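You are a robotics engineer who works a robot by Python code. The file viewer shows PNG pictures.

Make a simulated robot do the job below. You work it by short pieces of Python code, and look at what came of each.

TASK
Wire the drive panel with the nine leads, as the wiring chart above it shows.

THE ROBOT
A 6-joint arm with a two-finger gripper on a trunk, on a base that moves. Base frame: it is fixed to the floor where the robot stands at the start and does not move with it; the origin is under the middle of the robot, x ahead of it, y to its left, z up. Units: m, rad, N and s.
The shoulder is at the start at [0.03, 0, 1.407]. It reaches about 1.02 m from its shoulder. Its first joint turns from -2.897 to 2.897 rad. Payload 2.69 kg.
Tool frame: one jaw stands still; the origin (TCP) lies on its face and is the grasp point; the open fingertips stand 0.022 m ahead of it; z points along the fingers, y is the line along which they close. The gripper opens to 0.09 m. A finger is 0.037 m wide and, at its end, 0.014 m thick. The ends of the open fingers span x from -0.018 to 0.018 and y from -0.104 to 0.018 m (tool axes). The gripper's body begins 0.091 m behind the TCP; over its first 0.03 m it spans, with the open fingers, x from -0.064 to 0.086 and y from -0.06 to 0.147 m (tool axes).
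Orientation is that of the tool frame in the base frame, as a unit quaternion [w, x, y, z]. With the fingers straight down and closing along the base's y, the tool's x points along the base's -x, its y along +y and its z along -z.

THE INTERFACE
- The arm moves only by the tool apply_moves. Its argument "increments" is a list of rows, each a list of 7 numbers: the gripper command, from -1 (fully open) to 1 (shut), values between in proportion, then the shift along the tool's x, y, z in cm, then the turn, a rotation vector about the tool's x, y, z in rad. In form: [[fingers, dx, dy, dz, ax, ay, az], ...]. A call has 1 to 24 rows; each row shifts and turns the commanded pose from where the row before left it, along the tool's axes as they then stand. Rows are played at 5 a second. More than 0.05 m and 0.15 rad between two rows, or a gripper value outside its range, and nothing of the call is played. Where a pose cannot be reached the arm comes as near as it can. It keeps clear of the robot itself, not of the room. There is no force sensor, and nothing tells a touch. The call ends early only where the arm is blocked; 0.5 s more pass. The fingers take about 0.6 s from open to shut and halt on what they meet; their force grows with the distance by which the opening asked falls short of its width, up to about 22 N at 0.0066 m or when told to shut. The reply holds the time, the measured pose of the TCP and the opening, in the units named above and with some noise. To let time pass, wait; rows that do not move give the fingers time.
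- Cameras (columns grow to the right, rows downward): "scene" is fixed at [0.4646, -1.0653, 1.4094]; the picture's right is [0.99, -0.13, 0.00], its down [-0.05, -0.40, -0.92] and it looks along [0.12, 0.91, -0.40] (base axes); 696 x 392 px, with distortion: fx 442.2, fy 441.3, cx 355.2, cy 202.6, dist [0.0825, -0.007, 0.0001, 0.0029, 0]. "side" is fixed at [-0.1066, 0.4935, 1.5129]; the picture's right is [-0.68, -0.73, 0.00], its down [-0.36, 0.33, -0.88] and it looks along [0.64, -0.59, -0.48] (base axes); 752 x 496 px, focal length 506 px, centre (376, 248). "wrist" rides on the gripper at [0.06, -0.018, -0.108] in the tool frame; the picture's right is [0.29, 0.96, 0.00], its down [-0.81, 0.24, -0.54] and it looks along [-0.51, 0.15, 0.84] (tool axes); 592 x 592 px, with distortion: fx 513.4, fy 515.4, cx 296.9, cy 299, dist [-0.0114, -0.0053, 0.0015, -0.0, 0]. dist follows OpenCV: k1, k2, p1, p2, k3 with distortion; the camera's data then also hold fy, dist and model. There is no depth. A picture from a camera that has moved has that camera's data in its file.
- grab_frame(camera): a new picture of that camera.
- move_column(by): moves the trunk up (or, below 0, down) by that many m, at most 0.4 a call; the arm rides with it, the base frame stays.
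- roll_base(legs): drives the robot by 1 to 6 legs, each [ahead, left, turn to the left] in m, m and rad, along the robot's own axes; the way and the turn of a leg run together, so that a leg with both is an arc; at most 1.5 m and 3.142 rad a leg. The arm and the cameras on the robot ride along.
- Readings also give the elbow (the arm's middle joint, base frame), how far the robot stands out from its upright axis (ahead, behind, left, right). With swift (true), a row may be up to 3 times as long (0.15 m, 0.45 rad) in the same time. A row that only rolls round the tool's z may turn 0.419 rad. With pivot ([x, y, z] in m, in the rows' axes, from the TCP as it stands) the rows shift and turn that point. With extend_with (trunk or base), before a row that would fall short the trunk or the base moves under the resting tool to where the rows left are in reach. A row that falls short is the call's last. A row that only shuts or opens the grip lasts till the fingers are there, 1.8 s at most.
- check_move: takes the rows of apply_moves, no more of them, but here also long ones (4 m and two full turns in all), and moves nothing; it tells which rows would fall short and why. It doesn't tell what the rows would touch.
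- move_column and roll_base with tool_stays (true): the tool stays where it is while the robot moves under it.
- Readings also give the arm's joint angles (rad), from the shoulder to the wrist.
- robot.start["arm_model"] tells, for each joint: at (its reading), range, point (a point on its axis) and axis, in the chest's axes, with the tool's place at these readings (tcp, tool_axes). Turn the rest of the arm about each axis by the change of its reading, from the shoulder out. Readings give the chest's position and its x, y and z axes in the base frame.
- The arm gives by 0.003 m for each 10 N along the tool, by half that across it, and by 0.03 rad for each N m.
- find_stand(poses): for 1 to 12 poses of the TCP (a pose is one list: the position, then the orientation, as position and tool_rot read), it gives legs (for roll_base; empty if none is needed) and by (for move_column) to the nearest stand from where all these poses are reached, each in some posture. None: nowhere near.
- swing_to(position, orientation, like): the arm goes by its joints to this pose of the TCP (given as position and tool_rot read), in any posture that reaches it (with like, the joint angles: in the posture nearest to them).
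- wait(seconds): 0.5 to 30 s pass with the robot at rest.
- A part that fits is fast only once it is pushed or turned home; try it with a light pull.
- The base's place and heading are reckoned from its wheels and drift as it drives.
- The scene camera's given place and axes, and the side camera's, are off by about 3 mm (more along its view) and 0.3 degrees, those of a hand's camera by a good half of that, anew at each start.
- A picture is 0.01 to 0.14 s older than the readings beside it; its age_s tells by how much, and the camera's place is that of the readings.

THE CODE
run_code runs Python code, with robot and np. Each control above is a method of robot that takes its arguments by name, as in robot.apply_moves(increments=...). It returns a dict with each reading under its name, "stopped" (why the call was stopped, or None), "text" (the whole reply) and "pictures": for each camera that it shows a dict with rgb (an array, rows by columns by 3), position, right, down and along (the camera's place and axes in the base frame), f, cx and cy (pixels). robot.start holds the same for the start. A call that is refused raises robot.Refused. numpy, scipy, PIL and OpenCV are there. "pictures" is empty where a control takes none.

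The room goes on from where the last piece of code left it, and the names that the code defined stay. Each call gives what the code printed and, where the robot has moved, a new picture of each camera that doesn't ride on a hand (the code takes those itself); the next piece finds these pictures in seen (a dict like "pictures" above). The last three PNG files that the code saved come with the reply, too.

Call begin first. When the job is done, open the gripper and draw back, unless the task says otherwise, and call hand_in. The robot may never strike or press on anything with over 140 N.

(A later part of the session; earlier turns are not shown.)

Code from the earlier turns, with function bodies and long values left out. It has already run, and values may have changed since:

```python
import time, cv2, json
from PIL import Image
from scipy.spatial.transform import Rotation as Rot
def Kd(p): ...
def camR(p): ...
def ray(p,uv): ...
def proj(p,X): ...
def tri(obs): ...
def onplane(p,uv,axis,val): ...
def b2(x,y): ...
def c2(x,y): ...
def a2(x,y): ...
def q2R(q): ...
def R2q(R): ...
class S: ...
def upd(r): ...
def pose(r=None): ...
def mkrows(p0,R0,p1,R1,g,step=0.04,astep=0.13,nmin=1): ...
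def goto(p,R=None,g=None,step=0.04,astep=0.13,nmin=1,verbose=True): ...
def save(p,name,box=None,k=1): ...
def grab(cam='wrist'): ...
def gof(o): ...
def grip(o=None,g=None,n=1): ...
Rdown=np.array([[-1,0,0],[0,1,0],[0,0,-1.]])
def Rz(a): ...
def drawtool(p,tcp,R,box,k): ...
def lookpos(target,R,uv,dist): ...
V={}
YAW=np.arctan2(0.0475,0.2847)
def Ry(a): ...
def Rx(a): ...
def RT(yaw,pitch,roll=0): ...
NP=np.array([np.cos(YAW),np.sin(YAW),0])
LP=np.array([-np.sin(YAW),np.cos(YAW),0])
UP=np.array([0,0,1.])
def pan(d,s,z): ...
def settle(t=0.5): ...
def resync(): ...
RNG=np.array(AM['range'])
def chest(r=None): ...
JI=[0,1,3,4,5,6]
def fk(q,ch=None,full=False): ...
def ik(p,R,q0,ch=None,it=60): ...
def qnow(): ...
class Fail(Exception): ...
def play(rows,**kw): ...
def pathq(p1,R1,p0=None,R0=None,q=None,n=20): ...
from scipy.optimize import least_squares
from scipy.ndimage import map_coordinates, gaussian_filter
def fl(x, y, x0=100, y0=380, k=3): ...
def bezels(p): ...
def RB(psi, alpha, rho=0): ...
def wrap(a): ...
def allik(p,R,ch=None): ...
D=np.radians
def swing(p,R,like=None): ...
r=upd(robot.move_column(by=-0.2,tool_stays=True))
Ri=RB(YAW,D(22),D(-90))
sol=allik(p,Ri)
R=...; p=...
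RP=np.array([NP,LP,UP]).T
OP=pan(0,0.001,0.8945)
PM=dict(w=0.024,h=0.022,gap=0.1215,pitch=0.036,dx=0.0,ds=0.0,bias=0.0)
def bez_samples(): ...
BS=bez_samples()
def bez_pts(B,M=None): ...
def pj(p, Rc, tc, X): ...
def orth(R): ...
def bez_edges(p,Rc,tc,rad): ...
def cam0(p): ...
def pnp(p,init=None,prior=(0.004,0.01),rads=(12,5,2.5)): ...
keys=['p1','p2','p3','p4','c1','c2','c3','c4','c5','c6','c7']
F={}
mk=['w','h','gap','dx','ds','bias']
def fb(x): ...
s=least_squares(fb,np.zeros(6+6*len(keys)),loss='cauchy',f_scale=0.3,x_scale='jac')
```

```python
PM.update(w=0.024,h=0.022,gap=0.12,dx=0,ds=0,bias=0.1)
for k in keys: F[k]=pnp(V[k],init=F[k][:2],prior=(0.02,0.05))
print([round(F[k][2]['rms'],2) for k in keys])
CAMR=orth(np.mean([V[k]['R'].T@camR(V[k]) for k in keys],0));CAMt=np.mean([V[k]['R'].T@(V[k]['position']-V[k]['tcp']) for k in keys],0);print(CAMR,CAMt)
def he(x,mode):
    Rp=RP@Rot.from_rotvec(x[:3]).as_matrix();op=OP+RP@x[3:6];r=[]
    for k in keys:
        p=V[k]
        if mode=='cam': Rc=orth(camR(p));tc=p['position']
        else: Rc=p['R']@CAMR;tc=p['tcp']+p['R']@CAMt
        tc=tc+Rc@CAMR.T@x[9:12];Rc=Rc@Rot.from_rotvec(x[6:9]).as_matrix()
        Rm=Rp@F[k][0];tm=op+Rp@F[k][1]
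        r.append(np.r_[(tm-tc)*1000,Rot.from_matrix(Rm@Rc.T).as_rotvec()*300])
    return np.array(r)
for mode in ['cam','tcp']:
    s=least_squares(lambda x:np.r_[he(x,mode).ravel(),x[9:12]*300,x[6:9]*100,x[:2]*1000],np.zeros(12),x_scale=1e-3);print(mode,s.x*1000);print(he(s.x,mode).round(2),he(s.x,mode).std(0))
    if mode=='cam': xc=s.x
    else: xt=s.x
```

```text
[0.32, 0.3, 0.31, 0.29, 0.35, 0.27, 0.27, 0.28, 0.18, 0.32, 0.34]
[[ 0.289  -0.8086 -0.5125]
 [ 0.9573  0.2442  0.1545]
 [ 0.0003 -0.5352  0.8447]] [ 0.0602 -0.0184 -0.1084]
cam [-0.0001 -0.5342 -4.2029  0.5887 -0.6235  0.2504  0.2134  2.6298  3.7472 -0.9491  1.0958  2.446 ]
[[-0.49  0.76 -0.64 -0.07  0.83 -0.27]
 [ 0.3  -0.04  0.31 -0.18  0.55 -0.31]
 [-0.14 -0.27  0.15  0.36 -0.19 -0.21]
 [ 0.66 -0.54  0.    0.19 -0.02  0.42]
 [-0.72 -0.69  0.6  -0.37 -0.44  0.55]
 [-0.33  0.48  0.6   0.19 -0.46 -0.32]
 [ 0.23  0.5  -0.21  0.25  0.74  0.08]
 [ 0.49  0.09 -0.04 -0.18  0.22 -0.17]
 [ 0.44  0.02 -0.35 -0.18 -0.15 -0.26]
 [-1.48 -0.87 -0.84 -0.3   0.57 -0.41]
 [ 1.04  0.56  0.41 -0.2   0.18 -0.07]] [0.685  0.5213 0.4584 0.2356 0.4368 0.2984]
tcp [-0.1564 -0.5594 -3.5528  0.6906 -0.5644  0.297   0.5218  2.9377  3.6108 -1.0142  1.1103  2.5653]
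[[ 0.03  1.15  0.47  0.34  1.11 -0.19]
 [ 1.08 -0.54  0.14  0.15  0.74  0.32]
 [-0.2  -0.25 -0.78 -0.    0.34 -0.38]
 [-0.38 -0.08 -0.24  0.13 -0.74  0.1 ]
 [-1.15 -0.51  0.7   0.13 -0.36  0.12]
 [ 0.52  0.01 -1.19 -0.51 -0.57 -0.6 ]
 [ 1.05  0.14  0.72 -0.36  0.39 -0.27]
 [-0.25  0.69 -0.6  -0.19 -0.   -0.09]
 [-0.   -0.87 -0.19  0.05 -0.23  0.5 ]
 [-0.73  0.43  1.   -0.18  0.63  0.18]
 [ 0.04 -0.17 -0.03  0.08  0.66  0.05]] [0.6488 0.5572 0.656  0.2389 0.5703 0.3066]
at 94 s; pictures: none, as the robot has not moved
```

```python
PM['bias']=0.3
for k in keys: F[k]=pnp(V[k],init=F[k][:2],prior=(0.02,0.05))
print([round(F[k][2]['rms'],2) for k in keys])
sA=least_squares(lambda x:np.r_[he(x,'cam').ravel(),he(x,'tcp').ravel(),x[9:12]*300,x[6:9]*100,x[:2]*3000],np.zeros(12),x_scale=1e-3).x;print(sA*1000)
CAMR0,CAMt0=CAMR.copy(),CAMt.copy()
CAMt=CAMt0+sA[9:12];CAMR=CAMR0@Rot.from_rotvec(sA[6:9]).as_matrix()
OP=OP+RP@sA[3:6];YAW=YAW+sA[2];RP=Rz(YAW);NP,LP=RP[:,0],RP[:,1];O=OP*[1,1,0]
print(OP,np.degrees(YAW),CAMt)
def fix(p):
    if 'fixed' in p: return p
    Rt=orth(orth(camR(p))@CAMR0.T+p['R'])
    t=0.5*(p['tcp']+p['position']-Rt@CAMt0)
    setcam(p,Rt,t);p['fixed']=1
    return p
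def setcam(p,Rt,t):
    p['R'],p['tcp']=Rt,t;Rc=Rt@CAMR
    p['position']=t+Rt@CAMt;p['right'],p['down'],p['along']=Rc.T
for k in V: fix(V[k])
def grab(cam='wrist'):
    r=robot.grab_frame(camera=cam)
    p=r['pictures'][cam]
    p['tcp'],p['R']=pose(); p['opening']=S.last['opening']
    return fix(p) if cam=='wrist' else p
# plug model: origin at centre of the body's front face, x along the nose, y thin, z wide
def parts(kind,M):
    th=np.linspace(0,2*np.pi,24,endpoint=False)
    ring=lambda x,r:np.c_[np.full(24,x),r*np.cos(th),r*np.sin(th)]
    box=lambda x,a,b:np.array([[x,a/2*i,b/2*j] for i,j in [(1,1),(1,-1),(-1,-1),(-1,1)]])
    boot=np.vstack([ring(-M['L'],M['b0']),ring(-M['L']-M['bl'],M['b1'])])
    if kind=='rect':
        return [np.vstack([box(0,M['T'],M['W']),box(-M['L'],M['T'],M['W'])]),np.vstack([box(0,M['nt'],M['nw']),box(M['nl']-M['cl'],M['nt'],M['nw']),box(M['nl'],M['nt']-2*M['ct'],M['nw']-2*M['cw'])]),boot]
    return [np.vstack([ring(0,M['T']/2),ring(-M['L'],M['T']/2)]),np.vstack([ring(0,M['nt']/2),ring(M['nl']-M['cl'],M['nt']/2),ring(M['nl'],M['nt']/2-M['ct'])]),boot]
MOD={'rect':dict(L=0.026,T=0.0125,W=0.0165,nl=0.013,nt=0.008,nw=0.0117,cl=0.003,ct=0.002,cw=0.001,b0=0.0036,b1=0.0025,bl=0.008),
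'barrel':dict(L=0.026,T=0.0135,nl=0.010,nt=0.0055,cl=0.0015,ct=0.001,b0=0.0036,b1=0.0025,bl=0.008),
'jack':dict(L=0.026,T=0.0135,nl=0.012,nt=0.0035,cl=0.0015,ct=0.001,b0=0.0036,b1=0.0025,bl=0.008)}
def hulls(p,kind,M,Rc,tc,R,t):
    out=[]
    for P in parts(kind,M):
        u=pj(p,Rc,tc,P@R.T+t);h=cv2.convexHull(u.astype(np.float32),returnPoints=False).ravel();out.append((u,h))
    return out
def sil_edges(p,kind,M,Rc,tc,R,t,rad,mask=None,thr=5):
    Hs=hulls(p,kind,M,Rc,tc,R,t);im=p.setdefault('sm',gaussian_filter(p['rgb'].astype(np.float32),(0.6,0.6,0)));Hh,Ww=im.shape[:2];out=[]
    ts=np.arange(-rad-1,rad+1.01,0.25)
    for k,(u,h) in enumerate(Hs):
        c=u[h].mean(0)
        for a,b in zip(h,np.roll(h,-1)):
            d=u[b]-u[a];l=np.linalg.norm(d);m=int(l/3+0.5)
            if m<1: continue
            n=np.array([d[1],-d[0]])/l;n*=np.sign(n@(u[a]-c))
            for f in (np.arange(m)+.5)/m:
                q=u[a]+f*d
                if not(rad+2<q[0]<Ww-rad-3 and rad+2<q[1]<Hh-rad-3): continue
                if mask is not None and mask[int(q[1]+.5),int(q[0]+.5)]: continue
                if any(j!=k and cv2.pointPolygonTest(Hs[j][0][Hs[j][1]].astype(np.float32),(float(q[0]),float(q[1])),True)>-1.0 for j in range(3)): continue
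                P=q+ts[:,None]*n;pr=np.stack([map_coordinates(im[...,c_],[P[:,1],P[:,0]],order=1) for c_ in range(3)],-1)
                g=np.linalg.norm(pr[8:]-pr[:-8],axis=1)/2;g2=g*np.exp(-0.5*(ts[4:-4]/(rad*1.2))**2);i=int(g2.argmax())
                while 0<i<len(g)-1 and max(g[i-1],g[i+1])>g[i]: i+=1 if g[i+1]>g[i-1] else -1
                if i in(0,len(g)-1) or g[i]<thr: continue
                o=0.5*(g[i-1]-g[i+1])/(g[i-1]-2*g[i]+g[i+1]-1e-9)
                out.append((k,a,b,f,*n,*(q+(ts[4+i]+0.25*o)*n)))
    return np.array(out).reshape(-1,8)
def sil_res(p,kind,M,Rc,tc,R,t,E):
    Ps=parts(kind,M);r=np.zeros(len(E))
    for k in range(3):
        I=E[:,0]==k
        if not I.any(): continue
        u=pj(p,Rc,tc,Ps[k]@R.T+t);e=E[I];q=u[e[:,1].astype(int)]*(1-e[:,3:4])+u[e[:,2].astype(int)]*e[:,3:4]
        r[I]=((q-e[:,6:8])*e[:,4:6]).sum(1)
    return r
def overlay(p,kind,M,Rc,tc,R,t,k=4,half=75,E=None):
    Hs=hulls(p,kind,M,Rc,tc,R,t);c=Hs[0][0].mean(0);x0,y0=int(c[0]-half),int(c[1]-half)
    pad=cv2.copyMakeBorder(p['rgb'],400,400,400,400,cv2.BORDER_CONSTANT)
    im=cv2.resize(pad[y0+400:y0+400+2*half,x0+400:x0+400+2*half],None,fx=k,fy=k,interpolation=cv2.INTER_CUBIC)
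    for u,h in Hs: cv2.polylines(im,[(((u[h]-[x0,y0]+.5)*k-.5)*16).astype(np.int32)],True,(0,255,255),1,cv2.LINE_AA,4)
    if E is not None:
        for q in E[:,6:8]: cv2.circle(im,tuple(((q-[x0,y0]+.5)*k).astype(int).tolist()),1,(255,0,0),-1)
    return im
def sheet(ims,name,cols=3):
    h=max(i.shape[0] for i in ims);w=max(i.shape[1] for i in ims);cols=min(cols,len(ims));rows=(len(ims)+cols-1)//cols
    S_=np.zeros((h*rows,w*cols,3),np.uint8)
    for j,i in enumerate(ims): S_[j//cols*h:j//cols*h+i.shape[0],j%cols*w:j%cols*w+i.shape[1]]=i
    Image.fromarray(S_).save(name)
ZT=0.799
a=np.array([np.cos(D(100)),np.sin(D(100)),0])
items=[('yel1',[0.7176,0.0785],100),('yel2',[0.7176,0.0785],100),('yel2',[0.678,0.0705],100),('grey1',[0.4535,0.2015],100),('pur1',[0.4135,0.196],100),('blue1',[0.768,-0.216],10),('blue1',[0.774,-0.255],10),('pile1',[0.663,-0.214],10),('pile1',[0.669,-0.253],10)]
sheet([overlay(V[k],'rect',MOD['rect'],camR(V[k]),V[k]['position'],Rz(D(y)),np.r_[xy,ZT+0.0083],k=2,half=90) for k,xy,y in items],'a.png')
```

```text
[0.18, 0.18, 0.2, 0.19, 0.19, 0.18, 0.16, 0.15, 0.14, 0.19, 0.2]
[-0.0412 -0.2152 -3.6497  0.613  -0.5743  0.1151  0.615   2.7685  3.5396 -0.9673  1.0479  2.5042]
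[ 0.8052 -0.127   0.8946] 9.263000003744576 [ 0.0593 -0.0173 -0.1059]
at 94 s; pictures: a.png
```

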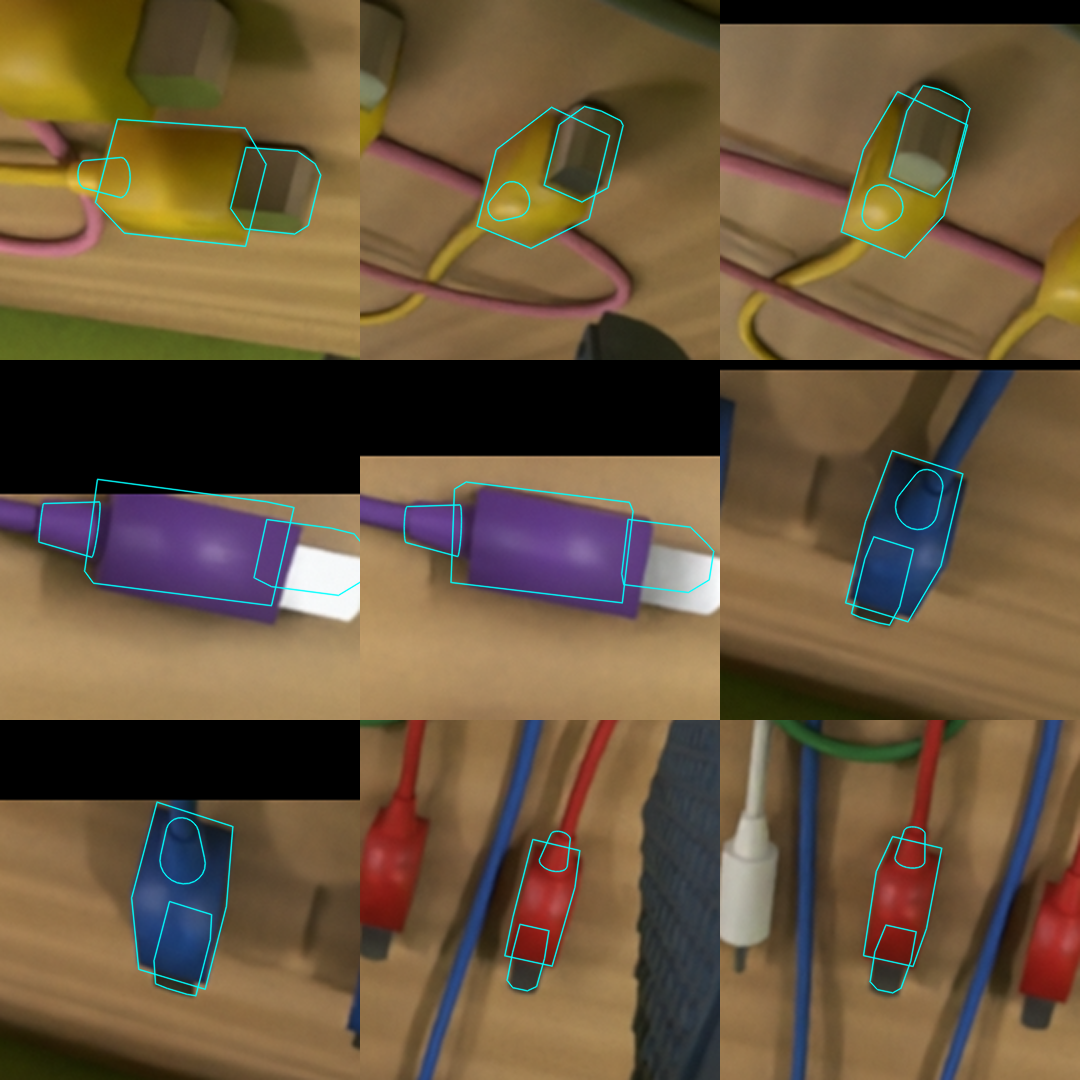

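```python
# mask of the fixed finger in the wrist picture
FM=np.zeros((592,592),np.uint8)
cv2.fillPoly(FM,[np.array([[320,183],[345,188],[368,205],[385,245],[403,305],[442,318],[463,370],[466,400],[490,440],[560,591],[272,591],[270,465],[277,288],[300,225]],np.int32)],1)
def jointfit(kind,plugs,dims,zt,rads=(8,4,2,1.5)):
    M=dict(MOD[kind]);n=len(plugs);X=np.array([[*xy,D(y)] for _,xy,y in plugs]);obs=[(i,k) for i,(ks,_,_) in enumerate(plugs) for k in ks]
    x=np.r_[[M[d] for d in dims],zt,X.ravel(),np.zeros(3*len(obs))];nd=len(dims);x00=x.copy()
    def un(x,j):
        i,k=obs[j];Mm=dict(M);Mm.update(zip(dims,x[:nd]));y=x[nd+1+3*i:nd+4+3*i]
        return V[k],kind,Mm,camR(V[k]),V[k]['position']+x[nd+1+3*n+3*j:nd+4+3*n+3*j],Rz(y[2]),np.r_[y[:2],x[nd]+Mm.get('W',Mm['T'])/2]
    for rad in rads:
        Es=[sil_edges(*un(x,j),rad,FM) for j in range(len(obs))]
        f=lambda x:np.r_[np.concatenate([sil_res(*un(x,j),Es[j]) for j in range(len(obs))]),x[nd+1+3*n:]/0.001,(x[:nd]-x00[:nd])/(0.001 if rad>3 else 0.003)]
        s=least_squares(f,x,loss='cauchy',f_scale=max(0.4,rad/4),x_scale=1e-3,max_nfev=30);x=s.x
    print(kind,dict(zip(dims,(x[:nd]*1000).round(2))),'zt',x[nd],np.median(np.abs(s.fun)));print(x[nd+1:nd+1+3*n].reshape(-1,3))
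    return un(x,0)[2],[overlay(*un(x,j),k=3,half=65,E=Es[j]) for j in range(len(obs))]
Mr,ims=jointfit('rect',[(['yel1','yel2'],[0.7176,0.0785],100),(['yel2','py1'],[0.678,0.0705],100),(['grey1','pur1'],[0.4555,0.2025],100),(['pur1'],[0.4155,0.198],100),(['blue1'],[0.768,-0.216],10),(['blue1'],[0.774,-0.255],10),(['pile1'],[0.663,-0.214],10),(['pile1','pile2'],[0.669,-0.253],10)],['L','T','W','nl','nt','nw','ct','cw','b0','b1'],0.7995)
sheet(ims,'a.png',4)
Mb,ims=jointfit('barrel',[(['grey1','pur1'],[0.5175,0.1475],189),(['grey1'],[0.524,0.108],189)],['L','T','nl','nt'],0.7995)
Mj,ims2=jointfit('jack',[(['pile1','pile2'],[0.683,-0.289],9),(['pile2'],[0.689,-0.3285],9)],['L','T','nl','nt'],0.7995)
sheet(ims+ims2,'b.png',3)
```

```text
rect {'L': np.float64(25.91), 'T': np.float64(12.91), 'W': np.float64(15.04), 'nl': np.float64(12.76), 'nt': np.float64(7.9), 'nw': np.float64(12.03), 'ct': np.float64(1.28), 'cw': np.float64(0.64), 'b0': np.float64(3.96), 'b1': np.float64(2.92)} zt 0.79982576240325 0.198622874952803
[[ 0.7172  0.0778  1.7743]
 [ 0.6762  0.069   1.7749]
 [ 0.4553  0.2031  1.6721]
 [ 0.4148  0.1991  1.6692]
 [ 0.7679 -0.2155  0.1624]
 [ 0.7743 -0.2553  0.1623]
 [ 0.664  -0.2131  0.1597]
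 [ 0.6712 -0.2524  0.1598]]
barrel {'L': np.float64(23.7), 'T': np.float64(11.5), 'nl': np.float64(9.67), 'nt': np.float64(2.77)} zt 0.8143507655574976 0.2348893362803173
[[0.5122 0.1483 3.3233]
 [0.5198 0.1098 3.3352]]
jack {'L': np.float64(24.65), 'T': np.float64(12.59), 'nl': np.float64(14.3), 'nt': np.float64(2.76)} zt 0.8042695073187981 0.16521940522923848
[[ 0.6805 -0.2895  0.1581]
 [ 0.687  -0.3287  0.1616]]
at 94 s; pictures: a.png, b.png
```

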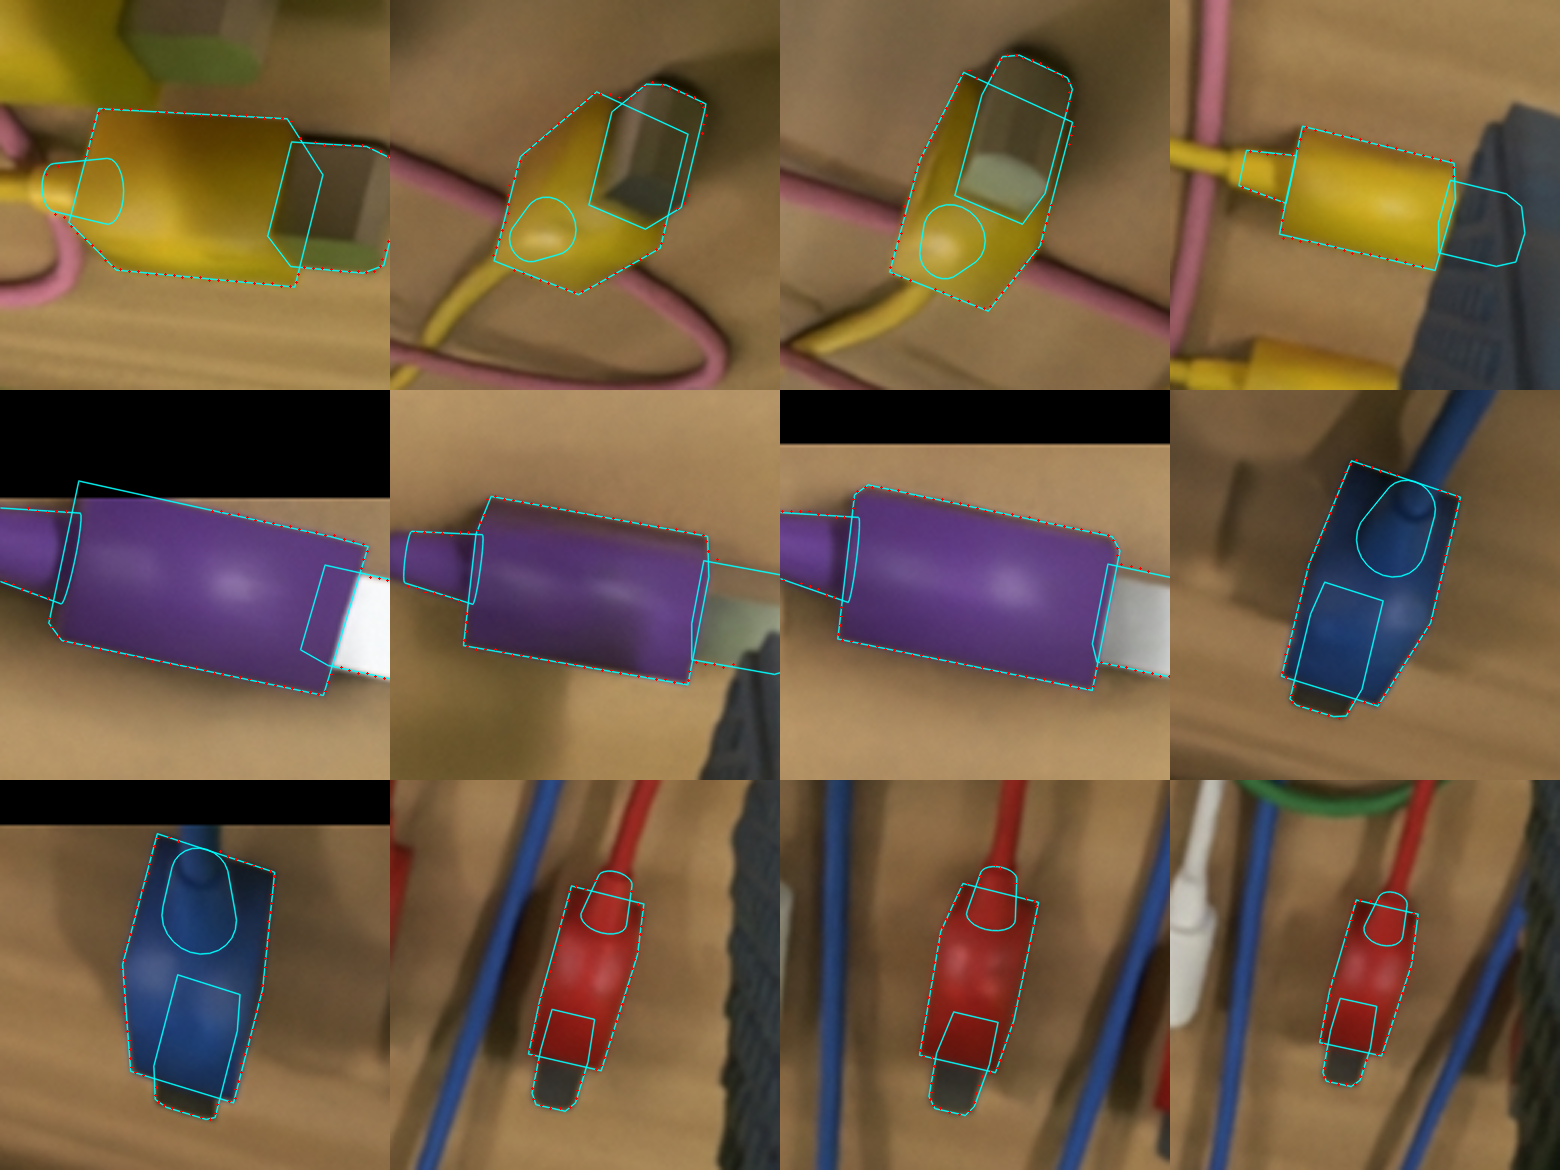

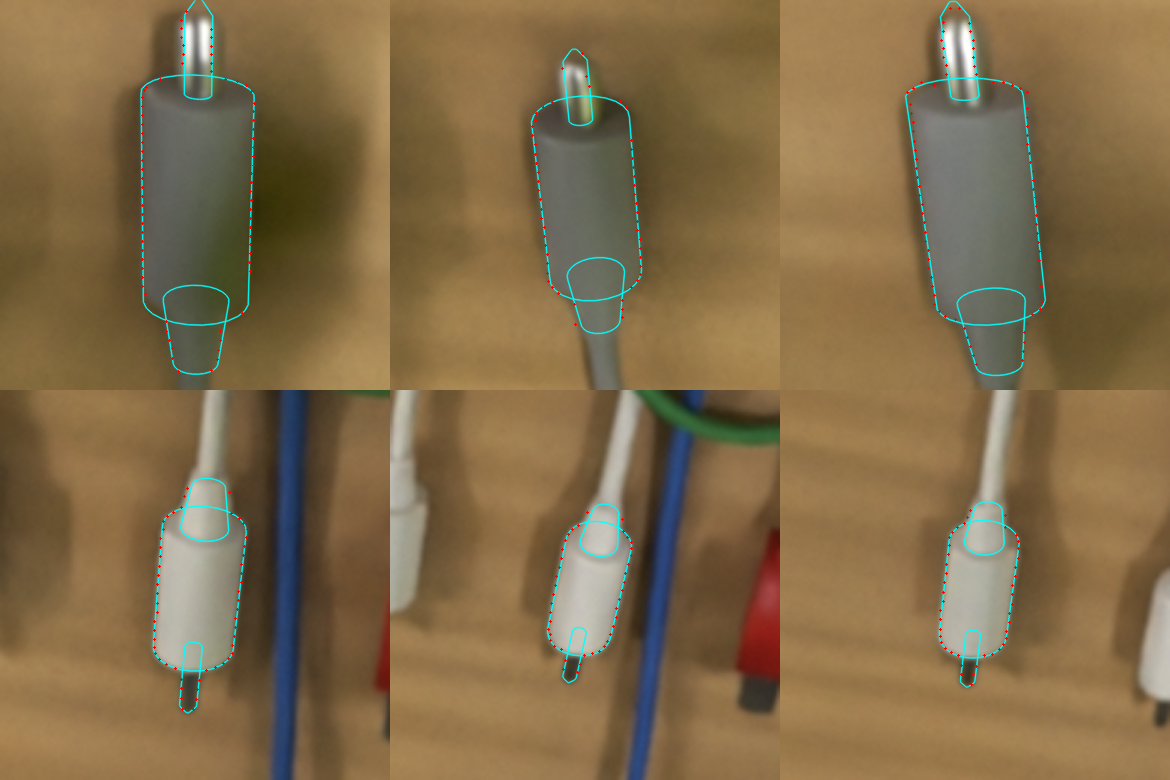

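```python
ZT=0.800
MOD['rect'].update(L=0.026,T=0.013,W=0.015,nl=0.013,nt=0.008,nw=0.012,ct=0.0013,cw=0.0006,b0=0.004,b1=0.003)
MOD['barrel'].update(L=0.026,T=0.013,nl=0.010,nt=0.0055,b0=0.004,b1=0.003)
MOD['jack'].update(L=0.026,T=0.013,nl=0.0145,nt=0.0035,b0=0.004,b1=0.003)
def truepose(p,init=None):
    Rc,tc,info=pnp(p,prior=(0.0015,0.003),rads=(6,2.5))
    Rt=RP@Rc@CAMR.T
    return OP+RP@tc-Rt@CAMt,Rt,info
R=RB(YAW,D(10),D(-90));p0=pan(-0.06,0.10,0.93)
goto(p0,R);settle()
for d in [(0,0,0),(0,0.5,0.5),(0,1,1),(0,2,2),(1,2,2),(2,1,1),(2,0,0),(0,0,0),(-20,0,20),(0,0,0)]:
    goto(p0+RP@np.array(d)/1000,verbose=False);a=pose()[0];settle();b=pose()[0];W=grab();t,Rt,info=truepose(W)
    print(d,'read',((a-p0)@RP*1000).round(1),((b-p0)@RP*1000).round(1),'avg',((W['tcp']-p0)@RP*1000).round(1),'true',((t-p0)@RP*1000).round(2),(Rot.from_matrix(Rt@R.T).as_rotvec()@RP*1000).round(1),info['n'])
```

```text
at [ 0.7603 -0.2343  0.9284] err mm [-1.7428  1.0059 -1.6   ] rot err [-0.001  -0.0021 -0.003 ] open 0.0595 t 96.9
(0, 0, 0) read [-1.3  1.3 -1.8] [-1.3  1.3 -1.8] avg [-1.1  1.3 -1.5] true [-0.36  1.2  -2.22] [ 0.6  1.1 -2.5] 219
(0, 0.5, 0.5) read [-1.7  2.2 -0.1] [-1.7  2.3 -0.2] avg [-0.6  2.7 -0.5] true [-0.15  1.35 -0.99] [ 0.4  0.8 -2.6] 218
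(0, 1, 1) read [-1.7  2.2 -0.2] [-1.5  2.4  0.1] avg [-0.4  2.8 -0.2] true [ 0.06  1.47 -0.69] [ 0.5  1.1 -2.3] 218
(0, 2, 2) read [0.5 3.3 2.3] [0.5 3.1 2.2] avg [0.7 3.  1.9] true [0.57 2.55 1.57] [ 0.7  1.2 -2.5] 214
(1, 2, 2) read [0.4 3.  2.2] [0.5 3.1 2.2] avg [0.7 3.  1.9] true [0.57 2.55 1.56] [ 0.7  1.2 -2.5] 214
(2, 1, 1) read [1.6 1.5 0. ] [1.4 1.7 0.3] avg [ 1.4  1.3 -0.5] true [ 2.41  1.14 -0.2 ] [ 0.5  1.2 -2.5] 215
(2, 0, 0) read [ 0.5 -1.  -0.4] [ 0.5 -1.  -0.4] avg [ 1.  -0.3 -0.5] true [ 2.22 -0.58 -0.81] [ 0.5  1.  -2.6] 219
(0, 0, 0) read [0.4 0.8 0.3] [0.4 0.8 0.2] avg [0.1 0.6 0.3] true [ 0.26  0.3  -0.5 ] [ 0.5  0.9 -2.6] 219
(-20, 0, 20) read [-20.1   1.8  21.1] [-20.4   1.8  21.3] avg [-20.4   2.   19.8] true [-21.05   1.44  19.52] [ 0.7  1.1 -2.6] 233
(0, 0, 0) read [ 0.3  2.8 -0.2] [ 0.6  3.1 -0.6] avg [ 0.3  2.4 -0. ] true [ 0.11  2.58 -0.6 ] [ 0.4  0.9 -2.3] 214
at 108 s; pictures: scene, side
```

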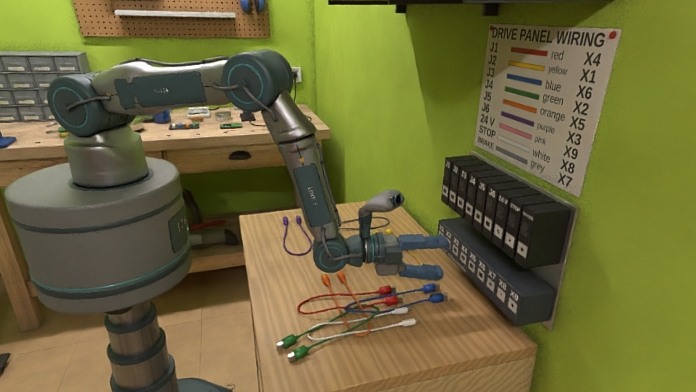

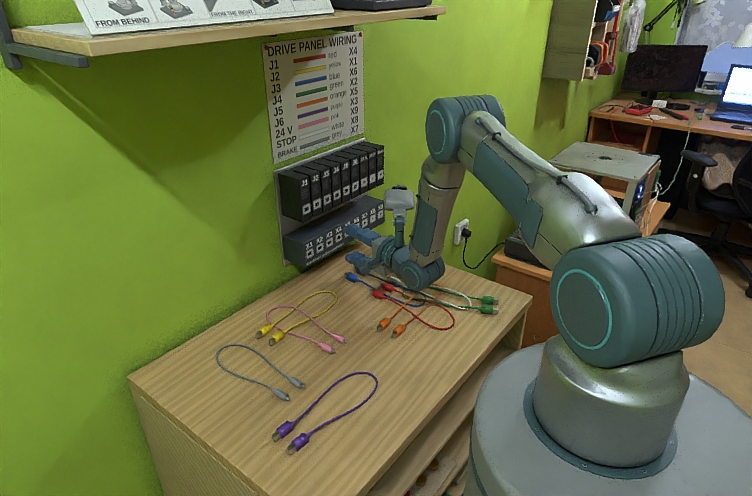

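```python
goto(pan(-0.12,0.10,1.02),R)
R=RB(D(-3),0,D(-17));p=np.array([0.60,-0.48,1.21])
Q,ok=pathq(p,R);print(ok,Q[::4])
if not ok: print(allik(p,R))
else:
    goto(p,R);grip(0.02);A=grab('scene')
    def gridim(p,plane,val,box,k):
        x0,y0,x1,y1=box
        im=cv2.resize(p['rgb'][y0:y1,x0:x1],None,fx=k,fy=k,interpolation=cv2.INTER_CUBIC)
        for a in np.arange(-0.08,0.151,0.02):
            for z in np.arange(-0.30,0.031,0.02):
                X=np.array([a,val,z]) if plane=='xz' else np.array([val,a,z])
                u=(proj(p,p['tcp']+p['R']@X)-[x0,y0]+.5)*k
                cv2.circle(im,tuple(int(v) for v in u),2,(255,0,0) if abs(a)<1e-6 or abs(z)<1e-6 or abs(z+.1)<1e-6 or abs(z+.2)<1e-6 else (255,255,0),-1)
        return im
    u=proj(A,A['tcp']);box=(int(u[0]-230),max(0,int(u[1]-80)),int(u[0]+35),int(u[1]+80))
    Image.fromarray(np.vstack([gridim(A,'xz',0.0,box,4),gridim(A,'xz',0.12,box,4)])).save('a.png');V['gA']=A
    print(A['R'].T@(A['position']-A['tcp']))
```

```text
at [ 0.6995 -0.2438  1.0214] err mm [-3.3252  1.1639  1.4   ] rot err [ 0.001  -0.0021  0.001 ] open 0.0595 t 109.4
False [[ 0.5357  1.0306  0.      1.8638 -0.5342 -1.3597  1.7599]
 [ 0.6335  0.9531  0.      1.8771 -0.6335 -1.3235  2.0722]
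 [ 0.7272  0.8834  0.      1.8658 -0.7337 -1.2809  2.4036]
 [ 0.8157  0.8246  0.      1.8296 -0.8359 -1.2373  2.7544]
 [ 0.8984  0.7795  0.      1.7679 -0.9407 -1.1973  3.1238]]
[array([ 0.9564,  0.7564,  0.    ,  1.7042, -1.021 , -1.1722, -2.8711]), array([0.9564, 0.7564, 0.    , 1.7042, 2.1206, 1.1722, 0.2705])]
at 109 s; pictures: scene, side
```

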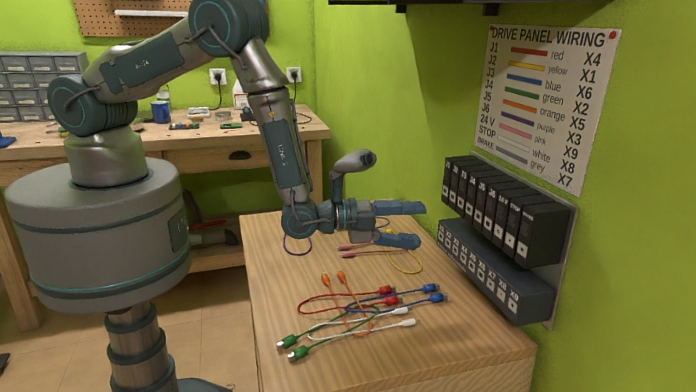

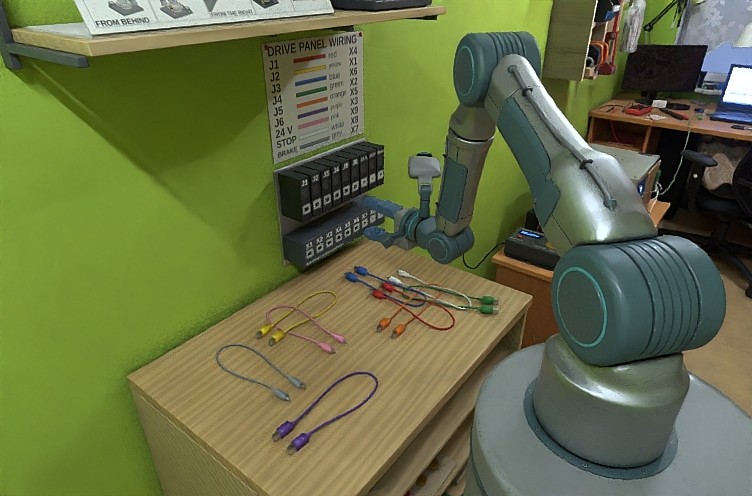

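```python
def gridim(p,plane,val,box,k):
    x0,y0,x1,y1=box
    im=cv2.resize(p['rgb'][y0:y1,x0:x1],None,fx=k,fy=k,interpolation=cv2.INTER_CUBIC)
    for a in np.arange(-0.08,0.151,0.02):
        for z in np.arange(-0.30,0.031,0.02):
            X=np.array([a,val,z]) if plane=='xz' else np.array([val,a,z])
            u=(proj(p,p['tcp']+p['R']@X)-[x0,y0]+.5)*k
            cv2.circle(im,tuple(int(v) for v in u),2,(255,0,0) if abs(a)<1e-6 or abs(z)<1e-6 or abs(z+.1)<1e-6 or abs(z+.2)<1e-6 else (255,255,0),-1)
    return im
R=RB(D(-13),0,D(-27));p=np.array([0.70,-0.50,1.12])
Q,ok=pathq(p,R);print(ok,Q[-1])
if ok:
    goto(p,R);grip(0.02);A=grab('scene')
    u=proj(A,A['tcp']);box=(int(u[0]-215),max(0,int(u[1]-80)),int(u[0]+35),int(u[1]+70))
    Image.fromarray(np.vstack([gridim(A,'xz',0.0,box,4),gridim(A,'xz',0.12,box,4)])).save('a.png');V['gA']=A
    print(A['R'].T@(A['position']-A['tcp']))
```

```text
False [ 0.7978  1.0074  0.      1.4728 -0.6825 -1.029   3.069 ]
at 109 s; pictures: none, as the robot has not moved
```

```python
R=RB(D(-22),0,D(-29));p=np.array([0.70,-0.50,1.12])
Q,ok=pathq(p,R);print(ok,Q[-1])
if ok:
    goto(p,R);grip(0.02);A=grab('scene')
    u=proj(A,A['tcp']);box=(int(u[0]-215),max(0,int(u[1]-80)),int(u[0]+35),int(u[1]+70))
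    Image.fromarray(np.vstack([gridim(A,'xz',0.0,box,4),gridim(A,'xz',0.12,box,4)])).save('a.png');V['gA']=A
    print(A['R'].T@(A['position']-A['tcp']))
```

```text
True [ 0.7437  0.9784  0.      1.5427 -0.4326 -0.9965  2.8828]
at [ 0.7002 -0.5034  1.1175] err mm [ 0.2 -3.4 -2.5] rot err [-0.0002 -0.0034 -0.0011] open 0.0595 t 112.0
[-0.0402  0.6745 -0.0073]
at 113 s; pictures: scene, side, a.png
```

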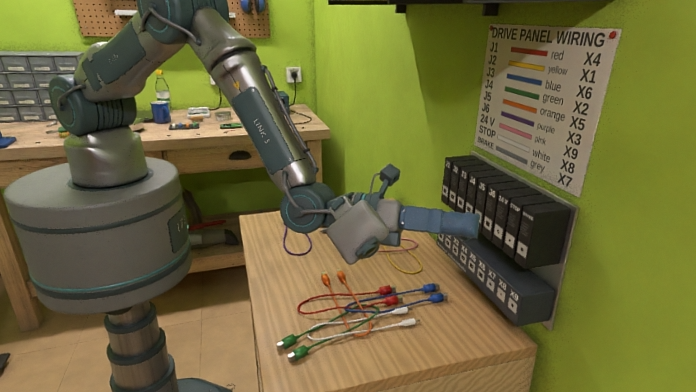

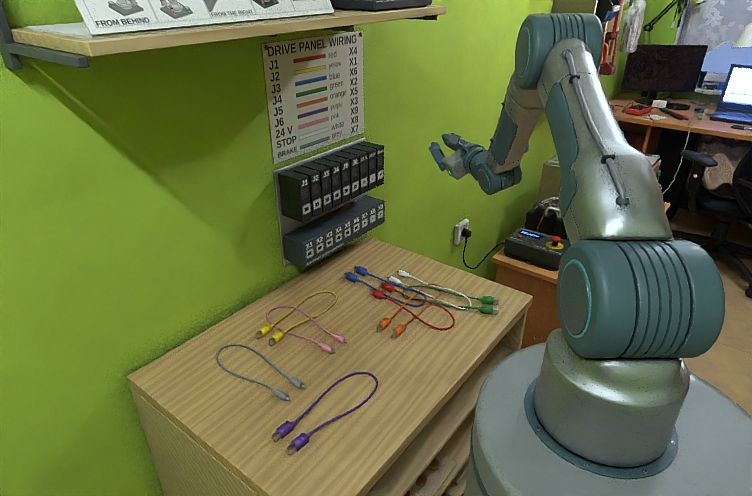

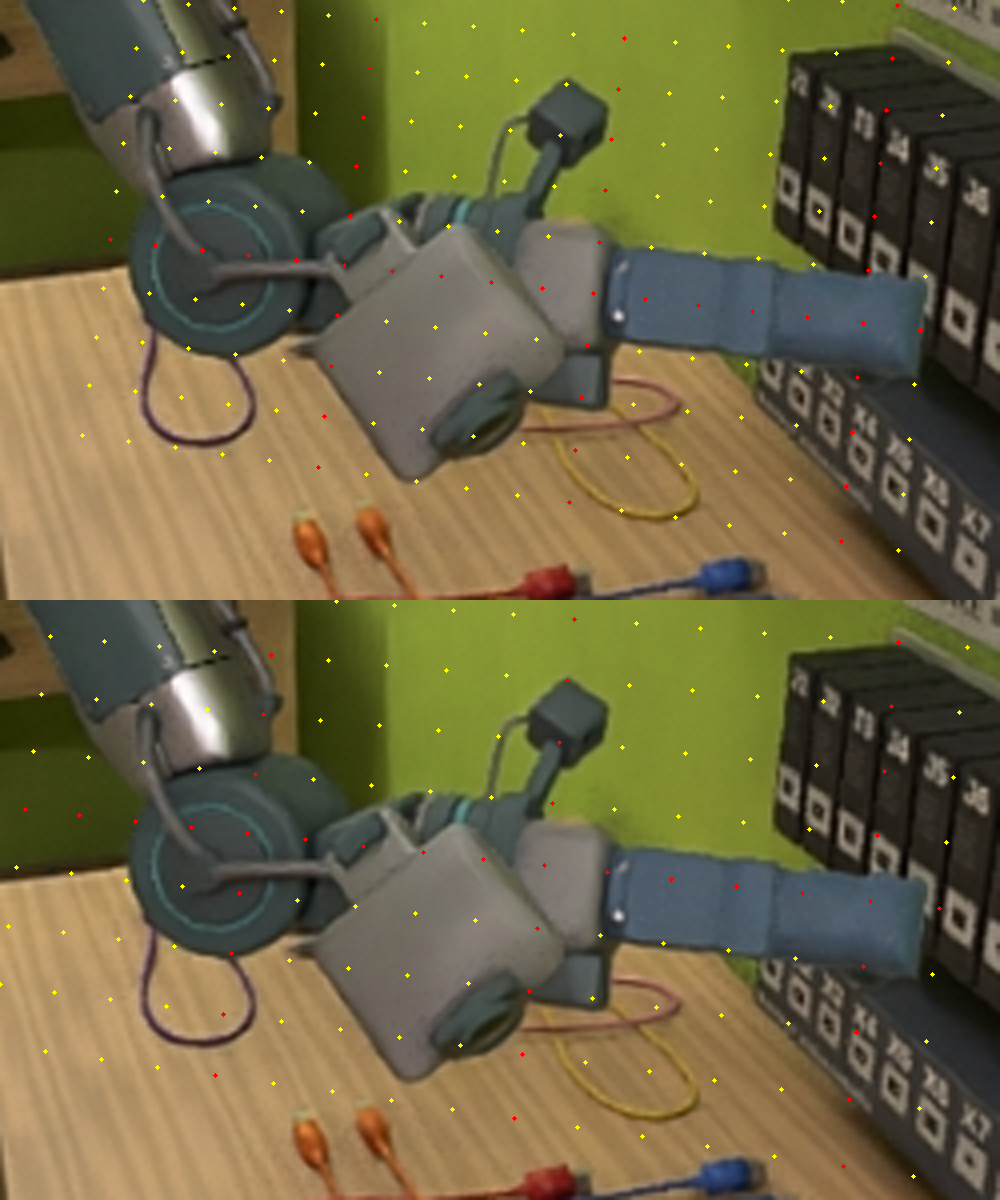

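```python
def zc(o): return -0.085+np.sqrt(0.0915**2-(0.046-o-0.009)**2)
def gpoints(o):
    P=[[x,y,z,0] for x in(-0.0185,0.0185) for y,z in[(0,0.022),(0.01,0.020),(0.018,0.008),(-o-0.025,zc(o)+0.005)]]
    P+=[[x,-o-0.009,zc(o),0.009] for x in(-0.0135,0.0135)]
    return np.array(P)
BODY=np.array([[-0.043,-0.015,-0.091],[-0.043,0.015,-0.091],[-0.027,-0.06,-0.091],[0.027,-0.06,-0.091],[-0.072,0.10,-0.138],[-0.072,0.14,-0.138],[-0.064,0.11,-0.115],[-0.025,0.10,-0.092],[-0.025,0.14,-0.092],[0.086,-0.018,-0.11],[0.075,-0.018,-0.091],[0.075,0.0,-0.091],[0.075,-0.036,-0.091]])
def lowest(R,o):
    P=gpoints(o);return (P[:,:3]@R[2]-P[:,3])
def grasp_pose(org,psi,side,alpha,phi,back,T=0.013,H=0.015,gap=0.001,clr=0.0005,o=0.019,xp=0.0):
    # pinch point (tool x=xp on the pinch line) lies 'back' behind the body's front face
    pt=psi if side>0 else psi+np.pi
    R=RB(pt,alpha,-phi);a=np.array([np.cos(psi),np.sin(psi),0]);rt=np.array([np.sin(pt),-np.cos(pt),0])
    z=ZT+clr-lowest(R,o).min()
    p=np.r_[org[:2],z]-a*back;p-=a*(a@(R@[xp,0,zc(T)]))
    top=np.r_[org[:2],ZT+H]+rt*T/2          # edge of the plug nearest the fixed face
    p+=rt*((top-p)@R[:,1]+gap)/(rt@R[:,1])
    return p,R
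def pathok(p,R,**kw):
    p0=kw.get('p0',S.cp);R0=kw.get('R0',S.cR)
    n=max(4,len(mkrows(p0,R0,np.array(p),R,0))*2)
    Q,ok=pathq(p,R,n=n,**kw);Q=np.vstack([kw.get('q',qnow()),Q])
    return bool(ok and np.abs(np.diff(Q,axis=0)).max()<0.3 and np.all(Q[1:,JI]>RNG[JI,0]+0.02) and np.all(Q[1:,JI]<RNG[JI,1]-0.02)),Q[-1]
def inrange(q,m=0.03): return np.all(q[JI]>RNG[JI,0]+m) and np.all(q[JI]<RNG[JI,1]-m)
def go(p,R=None,**kw):
    R=S.cR if R is None else R
    ok,q=pathok(p,R)
    if not ok: raise Fail('path not ok %s'%q)
    kw.setdefault('verbose',False)
    return goto(p,R,**kw)
def fine(p,R=None,tol=0.0012,n=2,**kw):
    R=S.cR if R is None else R
    go(p,R,**kw);settle()
    for i in range(n):
        e=np.array(p)-pose()[0]
        if np.abs(e).max()<tol: break
        go(S.cp+0.8*e);settle()
    return (pose()[0]-p)*1000
org=np.array([0.4148,0.1991]);psi=1.669
pg,Rg=grasp_pose(org,psi,1,D(90),D(10),0.013);print(pg,lowest(Rg,0.019)+pg[2]-ZT);sol=allik(pg+[0,0,0.06],Rg);print(sol,allik(pg,Rg))
```

```text
[0.4223 0.1868 0.8222] [0.0005 0.0042 0.0174 0.005  0.0005 0.0042 0.0174 0.005  0.0037 0.0037]
[array([-0.4831,  0.7392,  0.    ,  2.2616,  1.2473, -0.0698,  0.7036]), array([-0.4831,  0.7392,  0.    ,  2.2616, -1.8943,  0.0698, -2.438 ])] [array([-0.4829,  0.9008,  0.    ,  2.2081,  0.4715, -0.1462,  1.4829]), array([-0.4829,  0.9008,  0.    ,  2.2081, -2.6701,  0.1462, -1.6587])]
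at 113 s; pictures: none, as the robot has not moved
```

```python
c0,C0=chest()
for dz in (0.25,0.1,0,-0.15,-0.27):
    ch=(c0+[0,0,dz],C0);print('dz',dz)
    for xy in [(0.42,0.19),(0.53,0.13),(0.65,-0.25)]:
        print('  vert',xy,[allik([*xy,z],Rdown,ch)[0][5].round(2)*(-1 if abs(allik([*xy,z],Rdown,ch)[0][4])>1.5 else 1) for z in (0.822,0.9,1.0)])
    for psi in (-60,-30,0):
        print('  low',psi,allik([0.66,0.0,0.826],RB(D(psi),D(25),D(-4)),ch)[:1])
    print('  ins',allik(pan(-0.025,0.28,0.89),RB(YAW,0,D(-90)),ch)[:1])
```

```text
dz 0.25
  vert (0.42, 0.19) [np.float64(-0.04), np.float64(-0.03), np.float64(0.04)]
  vert (0.53, 0.13) [np.float64(0.19), np.float64(0.19), np.float64(0.25)]
  vert (0.65, -0.25) [np.float64(0.78), np.float64(0.66), np.float64(0.66)]
  low -60 [array([-0.3471,  2.0698,  0.    ,  0.543 ,  1.6811, -1.1272,  2.4801])]
  low -30 [array([-0.2511,  1.8933,  0.    ,  1.1189,  0.8565, -1.0497,  2.9574])]
  low 0 [array([-0.0177,  1.8707,  0.    ,  1.2775,  0.0502, -1.1436,  3.0646])]
  ins []
dz 0.1
  vert (0.42, 0.19) [np.float64(0.01), np.float64(0.1), np.float64(0.26)]
  vert (0.53, 0.13) [np.float64(0.22), np.float64(0.3), np.float64(0.44)]
  vert (0.65, -0.25) [np.float64(0.66), np.float64(0.69), np.float64(0.79)]
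  low -60 [array([-0.3473,  1.5689,  0.    ,  1.2554,  1.579 , -1.1147,  2.7147])]
  low -30 [array([-0.2513,  1.4966,  0.    ,  1.6115,  0.8188, -1.1138,  3.038 ])]
  low 0 [array([-0.0178,  1.4878,  0.    ,  1.7451,  0.0486, -1.2282,  3.0692])]
  ins []
dz 0
  vert (0.42, 0.19) [np.float64(0.13), np.float64(0.26), np.float64(0.49)]
  vert (0.53, 0.13) [np.float64(0.32), np.float64(0.44), np.float64(0.62)]
  vert (0.65, -0.25) [np.float64(0.71), np.float64(0.79), np.float64(0.93)]
  low -60 [array([-0.3475,  1.3256,  0.    ,  1.4914,  1.5827, -1.1148,  2.7065])]
  low -30 [array([-0.2515,  1.253 ,  0.    ,  1.8291,  0.8285, -1.0962,  3.0168])]
  low 0 [array([-0.0179,  1.2411,  0.    ,  1.9632,  0.0492, -1.1996,  3.0677])]
  ins [array([ 0.6728,  1.83  ,  0.    ,  0.3327, -1.1014, -0.9805,  2.4035])]
dz -0.15
  vert (0.42, 0.19) [np.float64(0.42), np.float64(0.61), np.float64(0.87)]
  vert (0.53, 0.13) [np.float64(0.57), np.float64(0.73), np.float64(0.96)]
  vert (0.65, -0.25) [np.float64(0.89), np.float64(1.02), np.float64(1.21)]
  low -60 [array([-0.3477,  0.9942,  0.    ,  1.6982,  1.6436, -1.1202,  2.5681])]
  low -30 [array([-0.2517,  0.8891,  0.    ,  2.0352,  0.8986, -0.9935,  2.8781])]
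  low 0 [array([-0.018 ,  0.8569,  0.    ,  2.176 ,  0.0537, -1.0285,  3.0578])]
  ins [array([ 0.6729,  1.3605,  0.    ,  0.9208, -1.036 , -1.0378,  2.2807])]
dz -0.27
  vert (0.42, 0.19) [np.float64(0.72), np.float64(0.93), np.float64(1.19)]
  vert (0.53, 0.13) [np.float64(0.82), np.float64(1.0), np.float64(1.25)]
  vert (0.65, -0.25) [np.float64(1.09), np.float64(1.25), np.float64(1.5)]
  low -60 [array([-0.3478,  0.7578,  0.    ,  1.7552,  1.728 , -1.1409,  2.3709])]
  low -30 [array([-0.2519,  0.6089,  0.    ,  2.0946,  1.0348, -0.8675,  2.6514])]
  low 0 [array([-0.0181,  0.5491,  0.    ,  2.2388,  0.0653, -0.7839,  3.0393])]
  ins [array([ 0.673 ,  1.1388,  0.    ,  1.0423, -1.0907, -0.9891,  2.384 ])]
at 113 s; pictures: none, as the robot has not moved
```

```python
goto([0.66,-0.25,1.12],RB(D(-10),D(15),D(-80)))
r=upd(robot.move_column(by=-0.2,tool_stays=True));print(r['stopped'],qnow(),chest()[0]);resync()
p=pg+[0.03,-0.03,0.16];sol=[q for q in allik(p,Rg) if inrange(q)];print(sol)
q=min(sol,key=lambda q:abs(q[4]))
swing(p,Rg,like=q);grip(0.03)
print(fine(pg+[0,0,0.05],Rg))
W=grab()
def fit_table(W,kind,org,psi,flat=False,rads=(10,5,2,1.5),mask=None):
    M=MOD[kind];Rr=Rx(np.pi/2) if flat else np.eye(3);h=(M['T'] if (flat or kind!='rect') else M['W'])/2
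    x=np.array([org[0],org[1],psi]);Rc,tc=camR(W),W['position']
    un=lambda x:(W,kind,M,Rc,tc,Rz(x[2])@Rr,np.r_[x[:2],ZT+h])
    for rad in rads:
        E=sil_edges(*un(x),rad,gmask(W['opening']) if mask is None else mask)
        s=least_squares(lambda y:np.r_[sil_res(*un(y),E),(y-x)/[0.01,0.01,0.3]],x,loss='cauchy',f_scale=max(0.4,rad/4),x_scale=[1e-3,1e-3,0.03]);x=s.x
    r=s.fun[:-3]
    return x,(len(r),round(float((np.abs(r)<0.7).mean()),2)),overlay(*un(x),k=2,half=100,E=E)
def gmask(o): return FM
x,qq,im=fit_table(W,'rect',org,psi);print(x,qq);sheet([W['rgb'],im],'a.png')
```

```text
at [ 0.6623 -0.2531  1.1191] err mm [ 2.3 -3.1 -0.9] rot err [0.     0.0003 0.0029] open 0.0195 t 114.9
None [ 0.351  0.304  0.     2.105  0.115 -0.798  1.663] [ 0.0027 -0.0022  1.0079]
[array([-0.3792,  0.1125,  0.    ,  2.0932, -0.0681,  0.768 ,  1.8968])]
swung [0.4526 0.1561 0.9815] [-0.38   0.106  0.     2.098 -0.07   0.768  1.901] 122.4
[-1.1964  0.8244 -1.0658]
[0.4123 0.1987 0.0296] (6, 0.67)
at 126 s; pictures: scene, side, a.png
```

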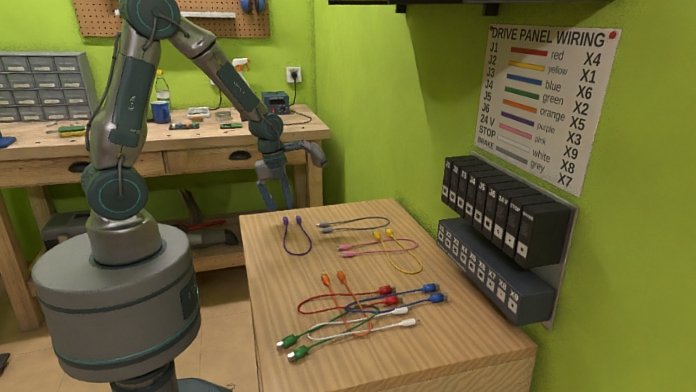

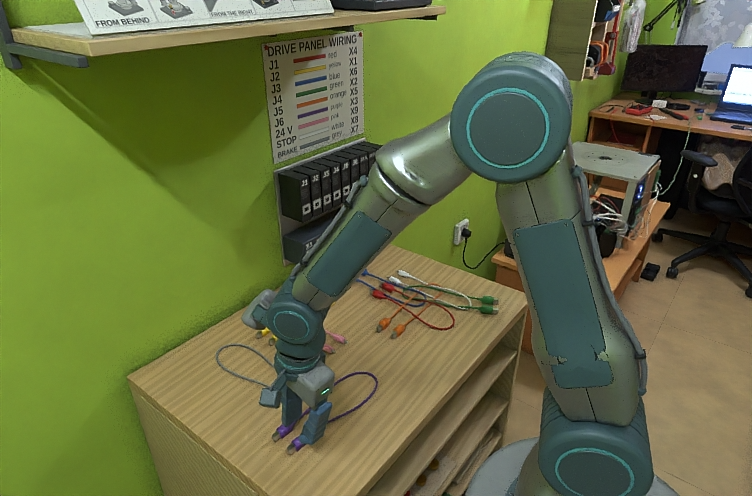

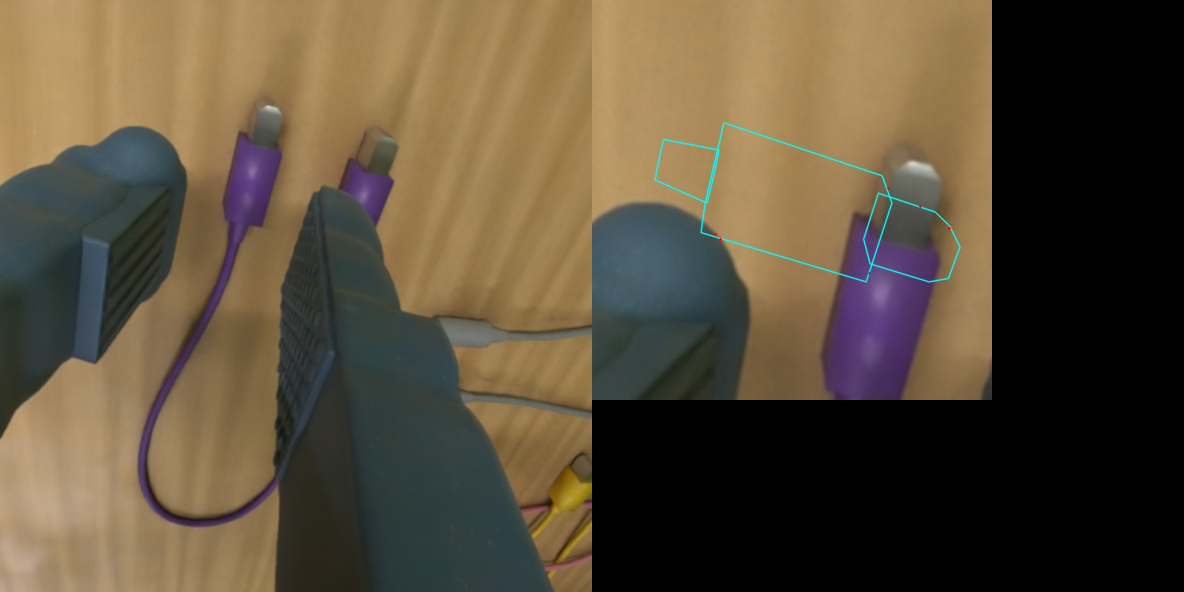

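```python
x,qq,im=fit_table(W,'rect',[0.4148,0.1991],1.669);print(x,qq)
pg,Rg=grasp_pose(x[:2],x[2],1,D(90),D(10),0.013,gap=0.0015)
grip(0.021)
print(fine(pg+[0,0,0.012],Rg))
go(S.cp-[0,0,0.012],step=0.006);settle();print((pose()[0]-pg)*1000)
W1=grab()
print(grip(g=1,n=2));W2=grab();print((pose()[0]-pg)*1000)
go(S.cp+[0,0,0.03],step=0.01);settle();print(S.last['opening']);W3=grab()
sheet([cv2.resize(w['rgb'][120:420,130:430],None,fx=1.5,fy=1.5) for w in (W1,W2,W3)],'a.png')
```

```text
[0.4161 0.1987 1.6721] (95, 0.89)
[ 0.4781 -0.2266  0.8342]
[0.2781 0.2734 0.0342]
0.0122
[ 1.9781 -0.9266 -0.1658]
0.0122
at 135 s; pictures: scene, side, a.png
```

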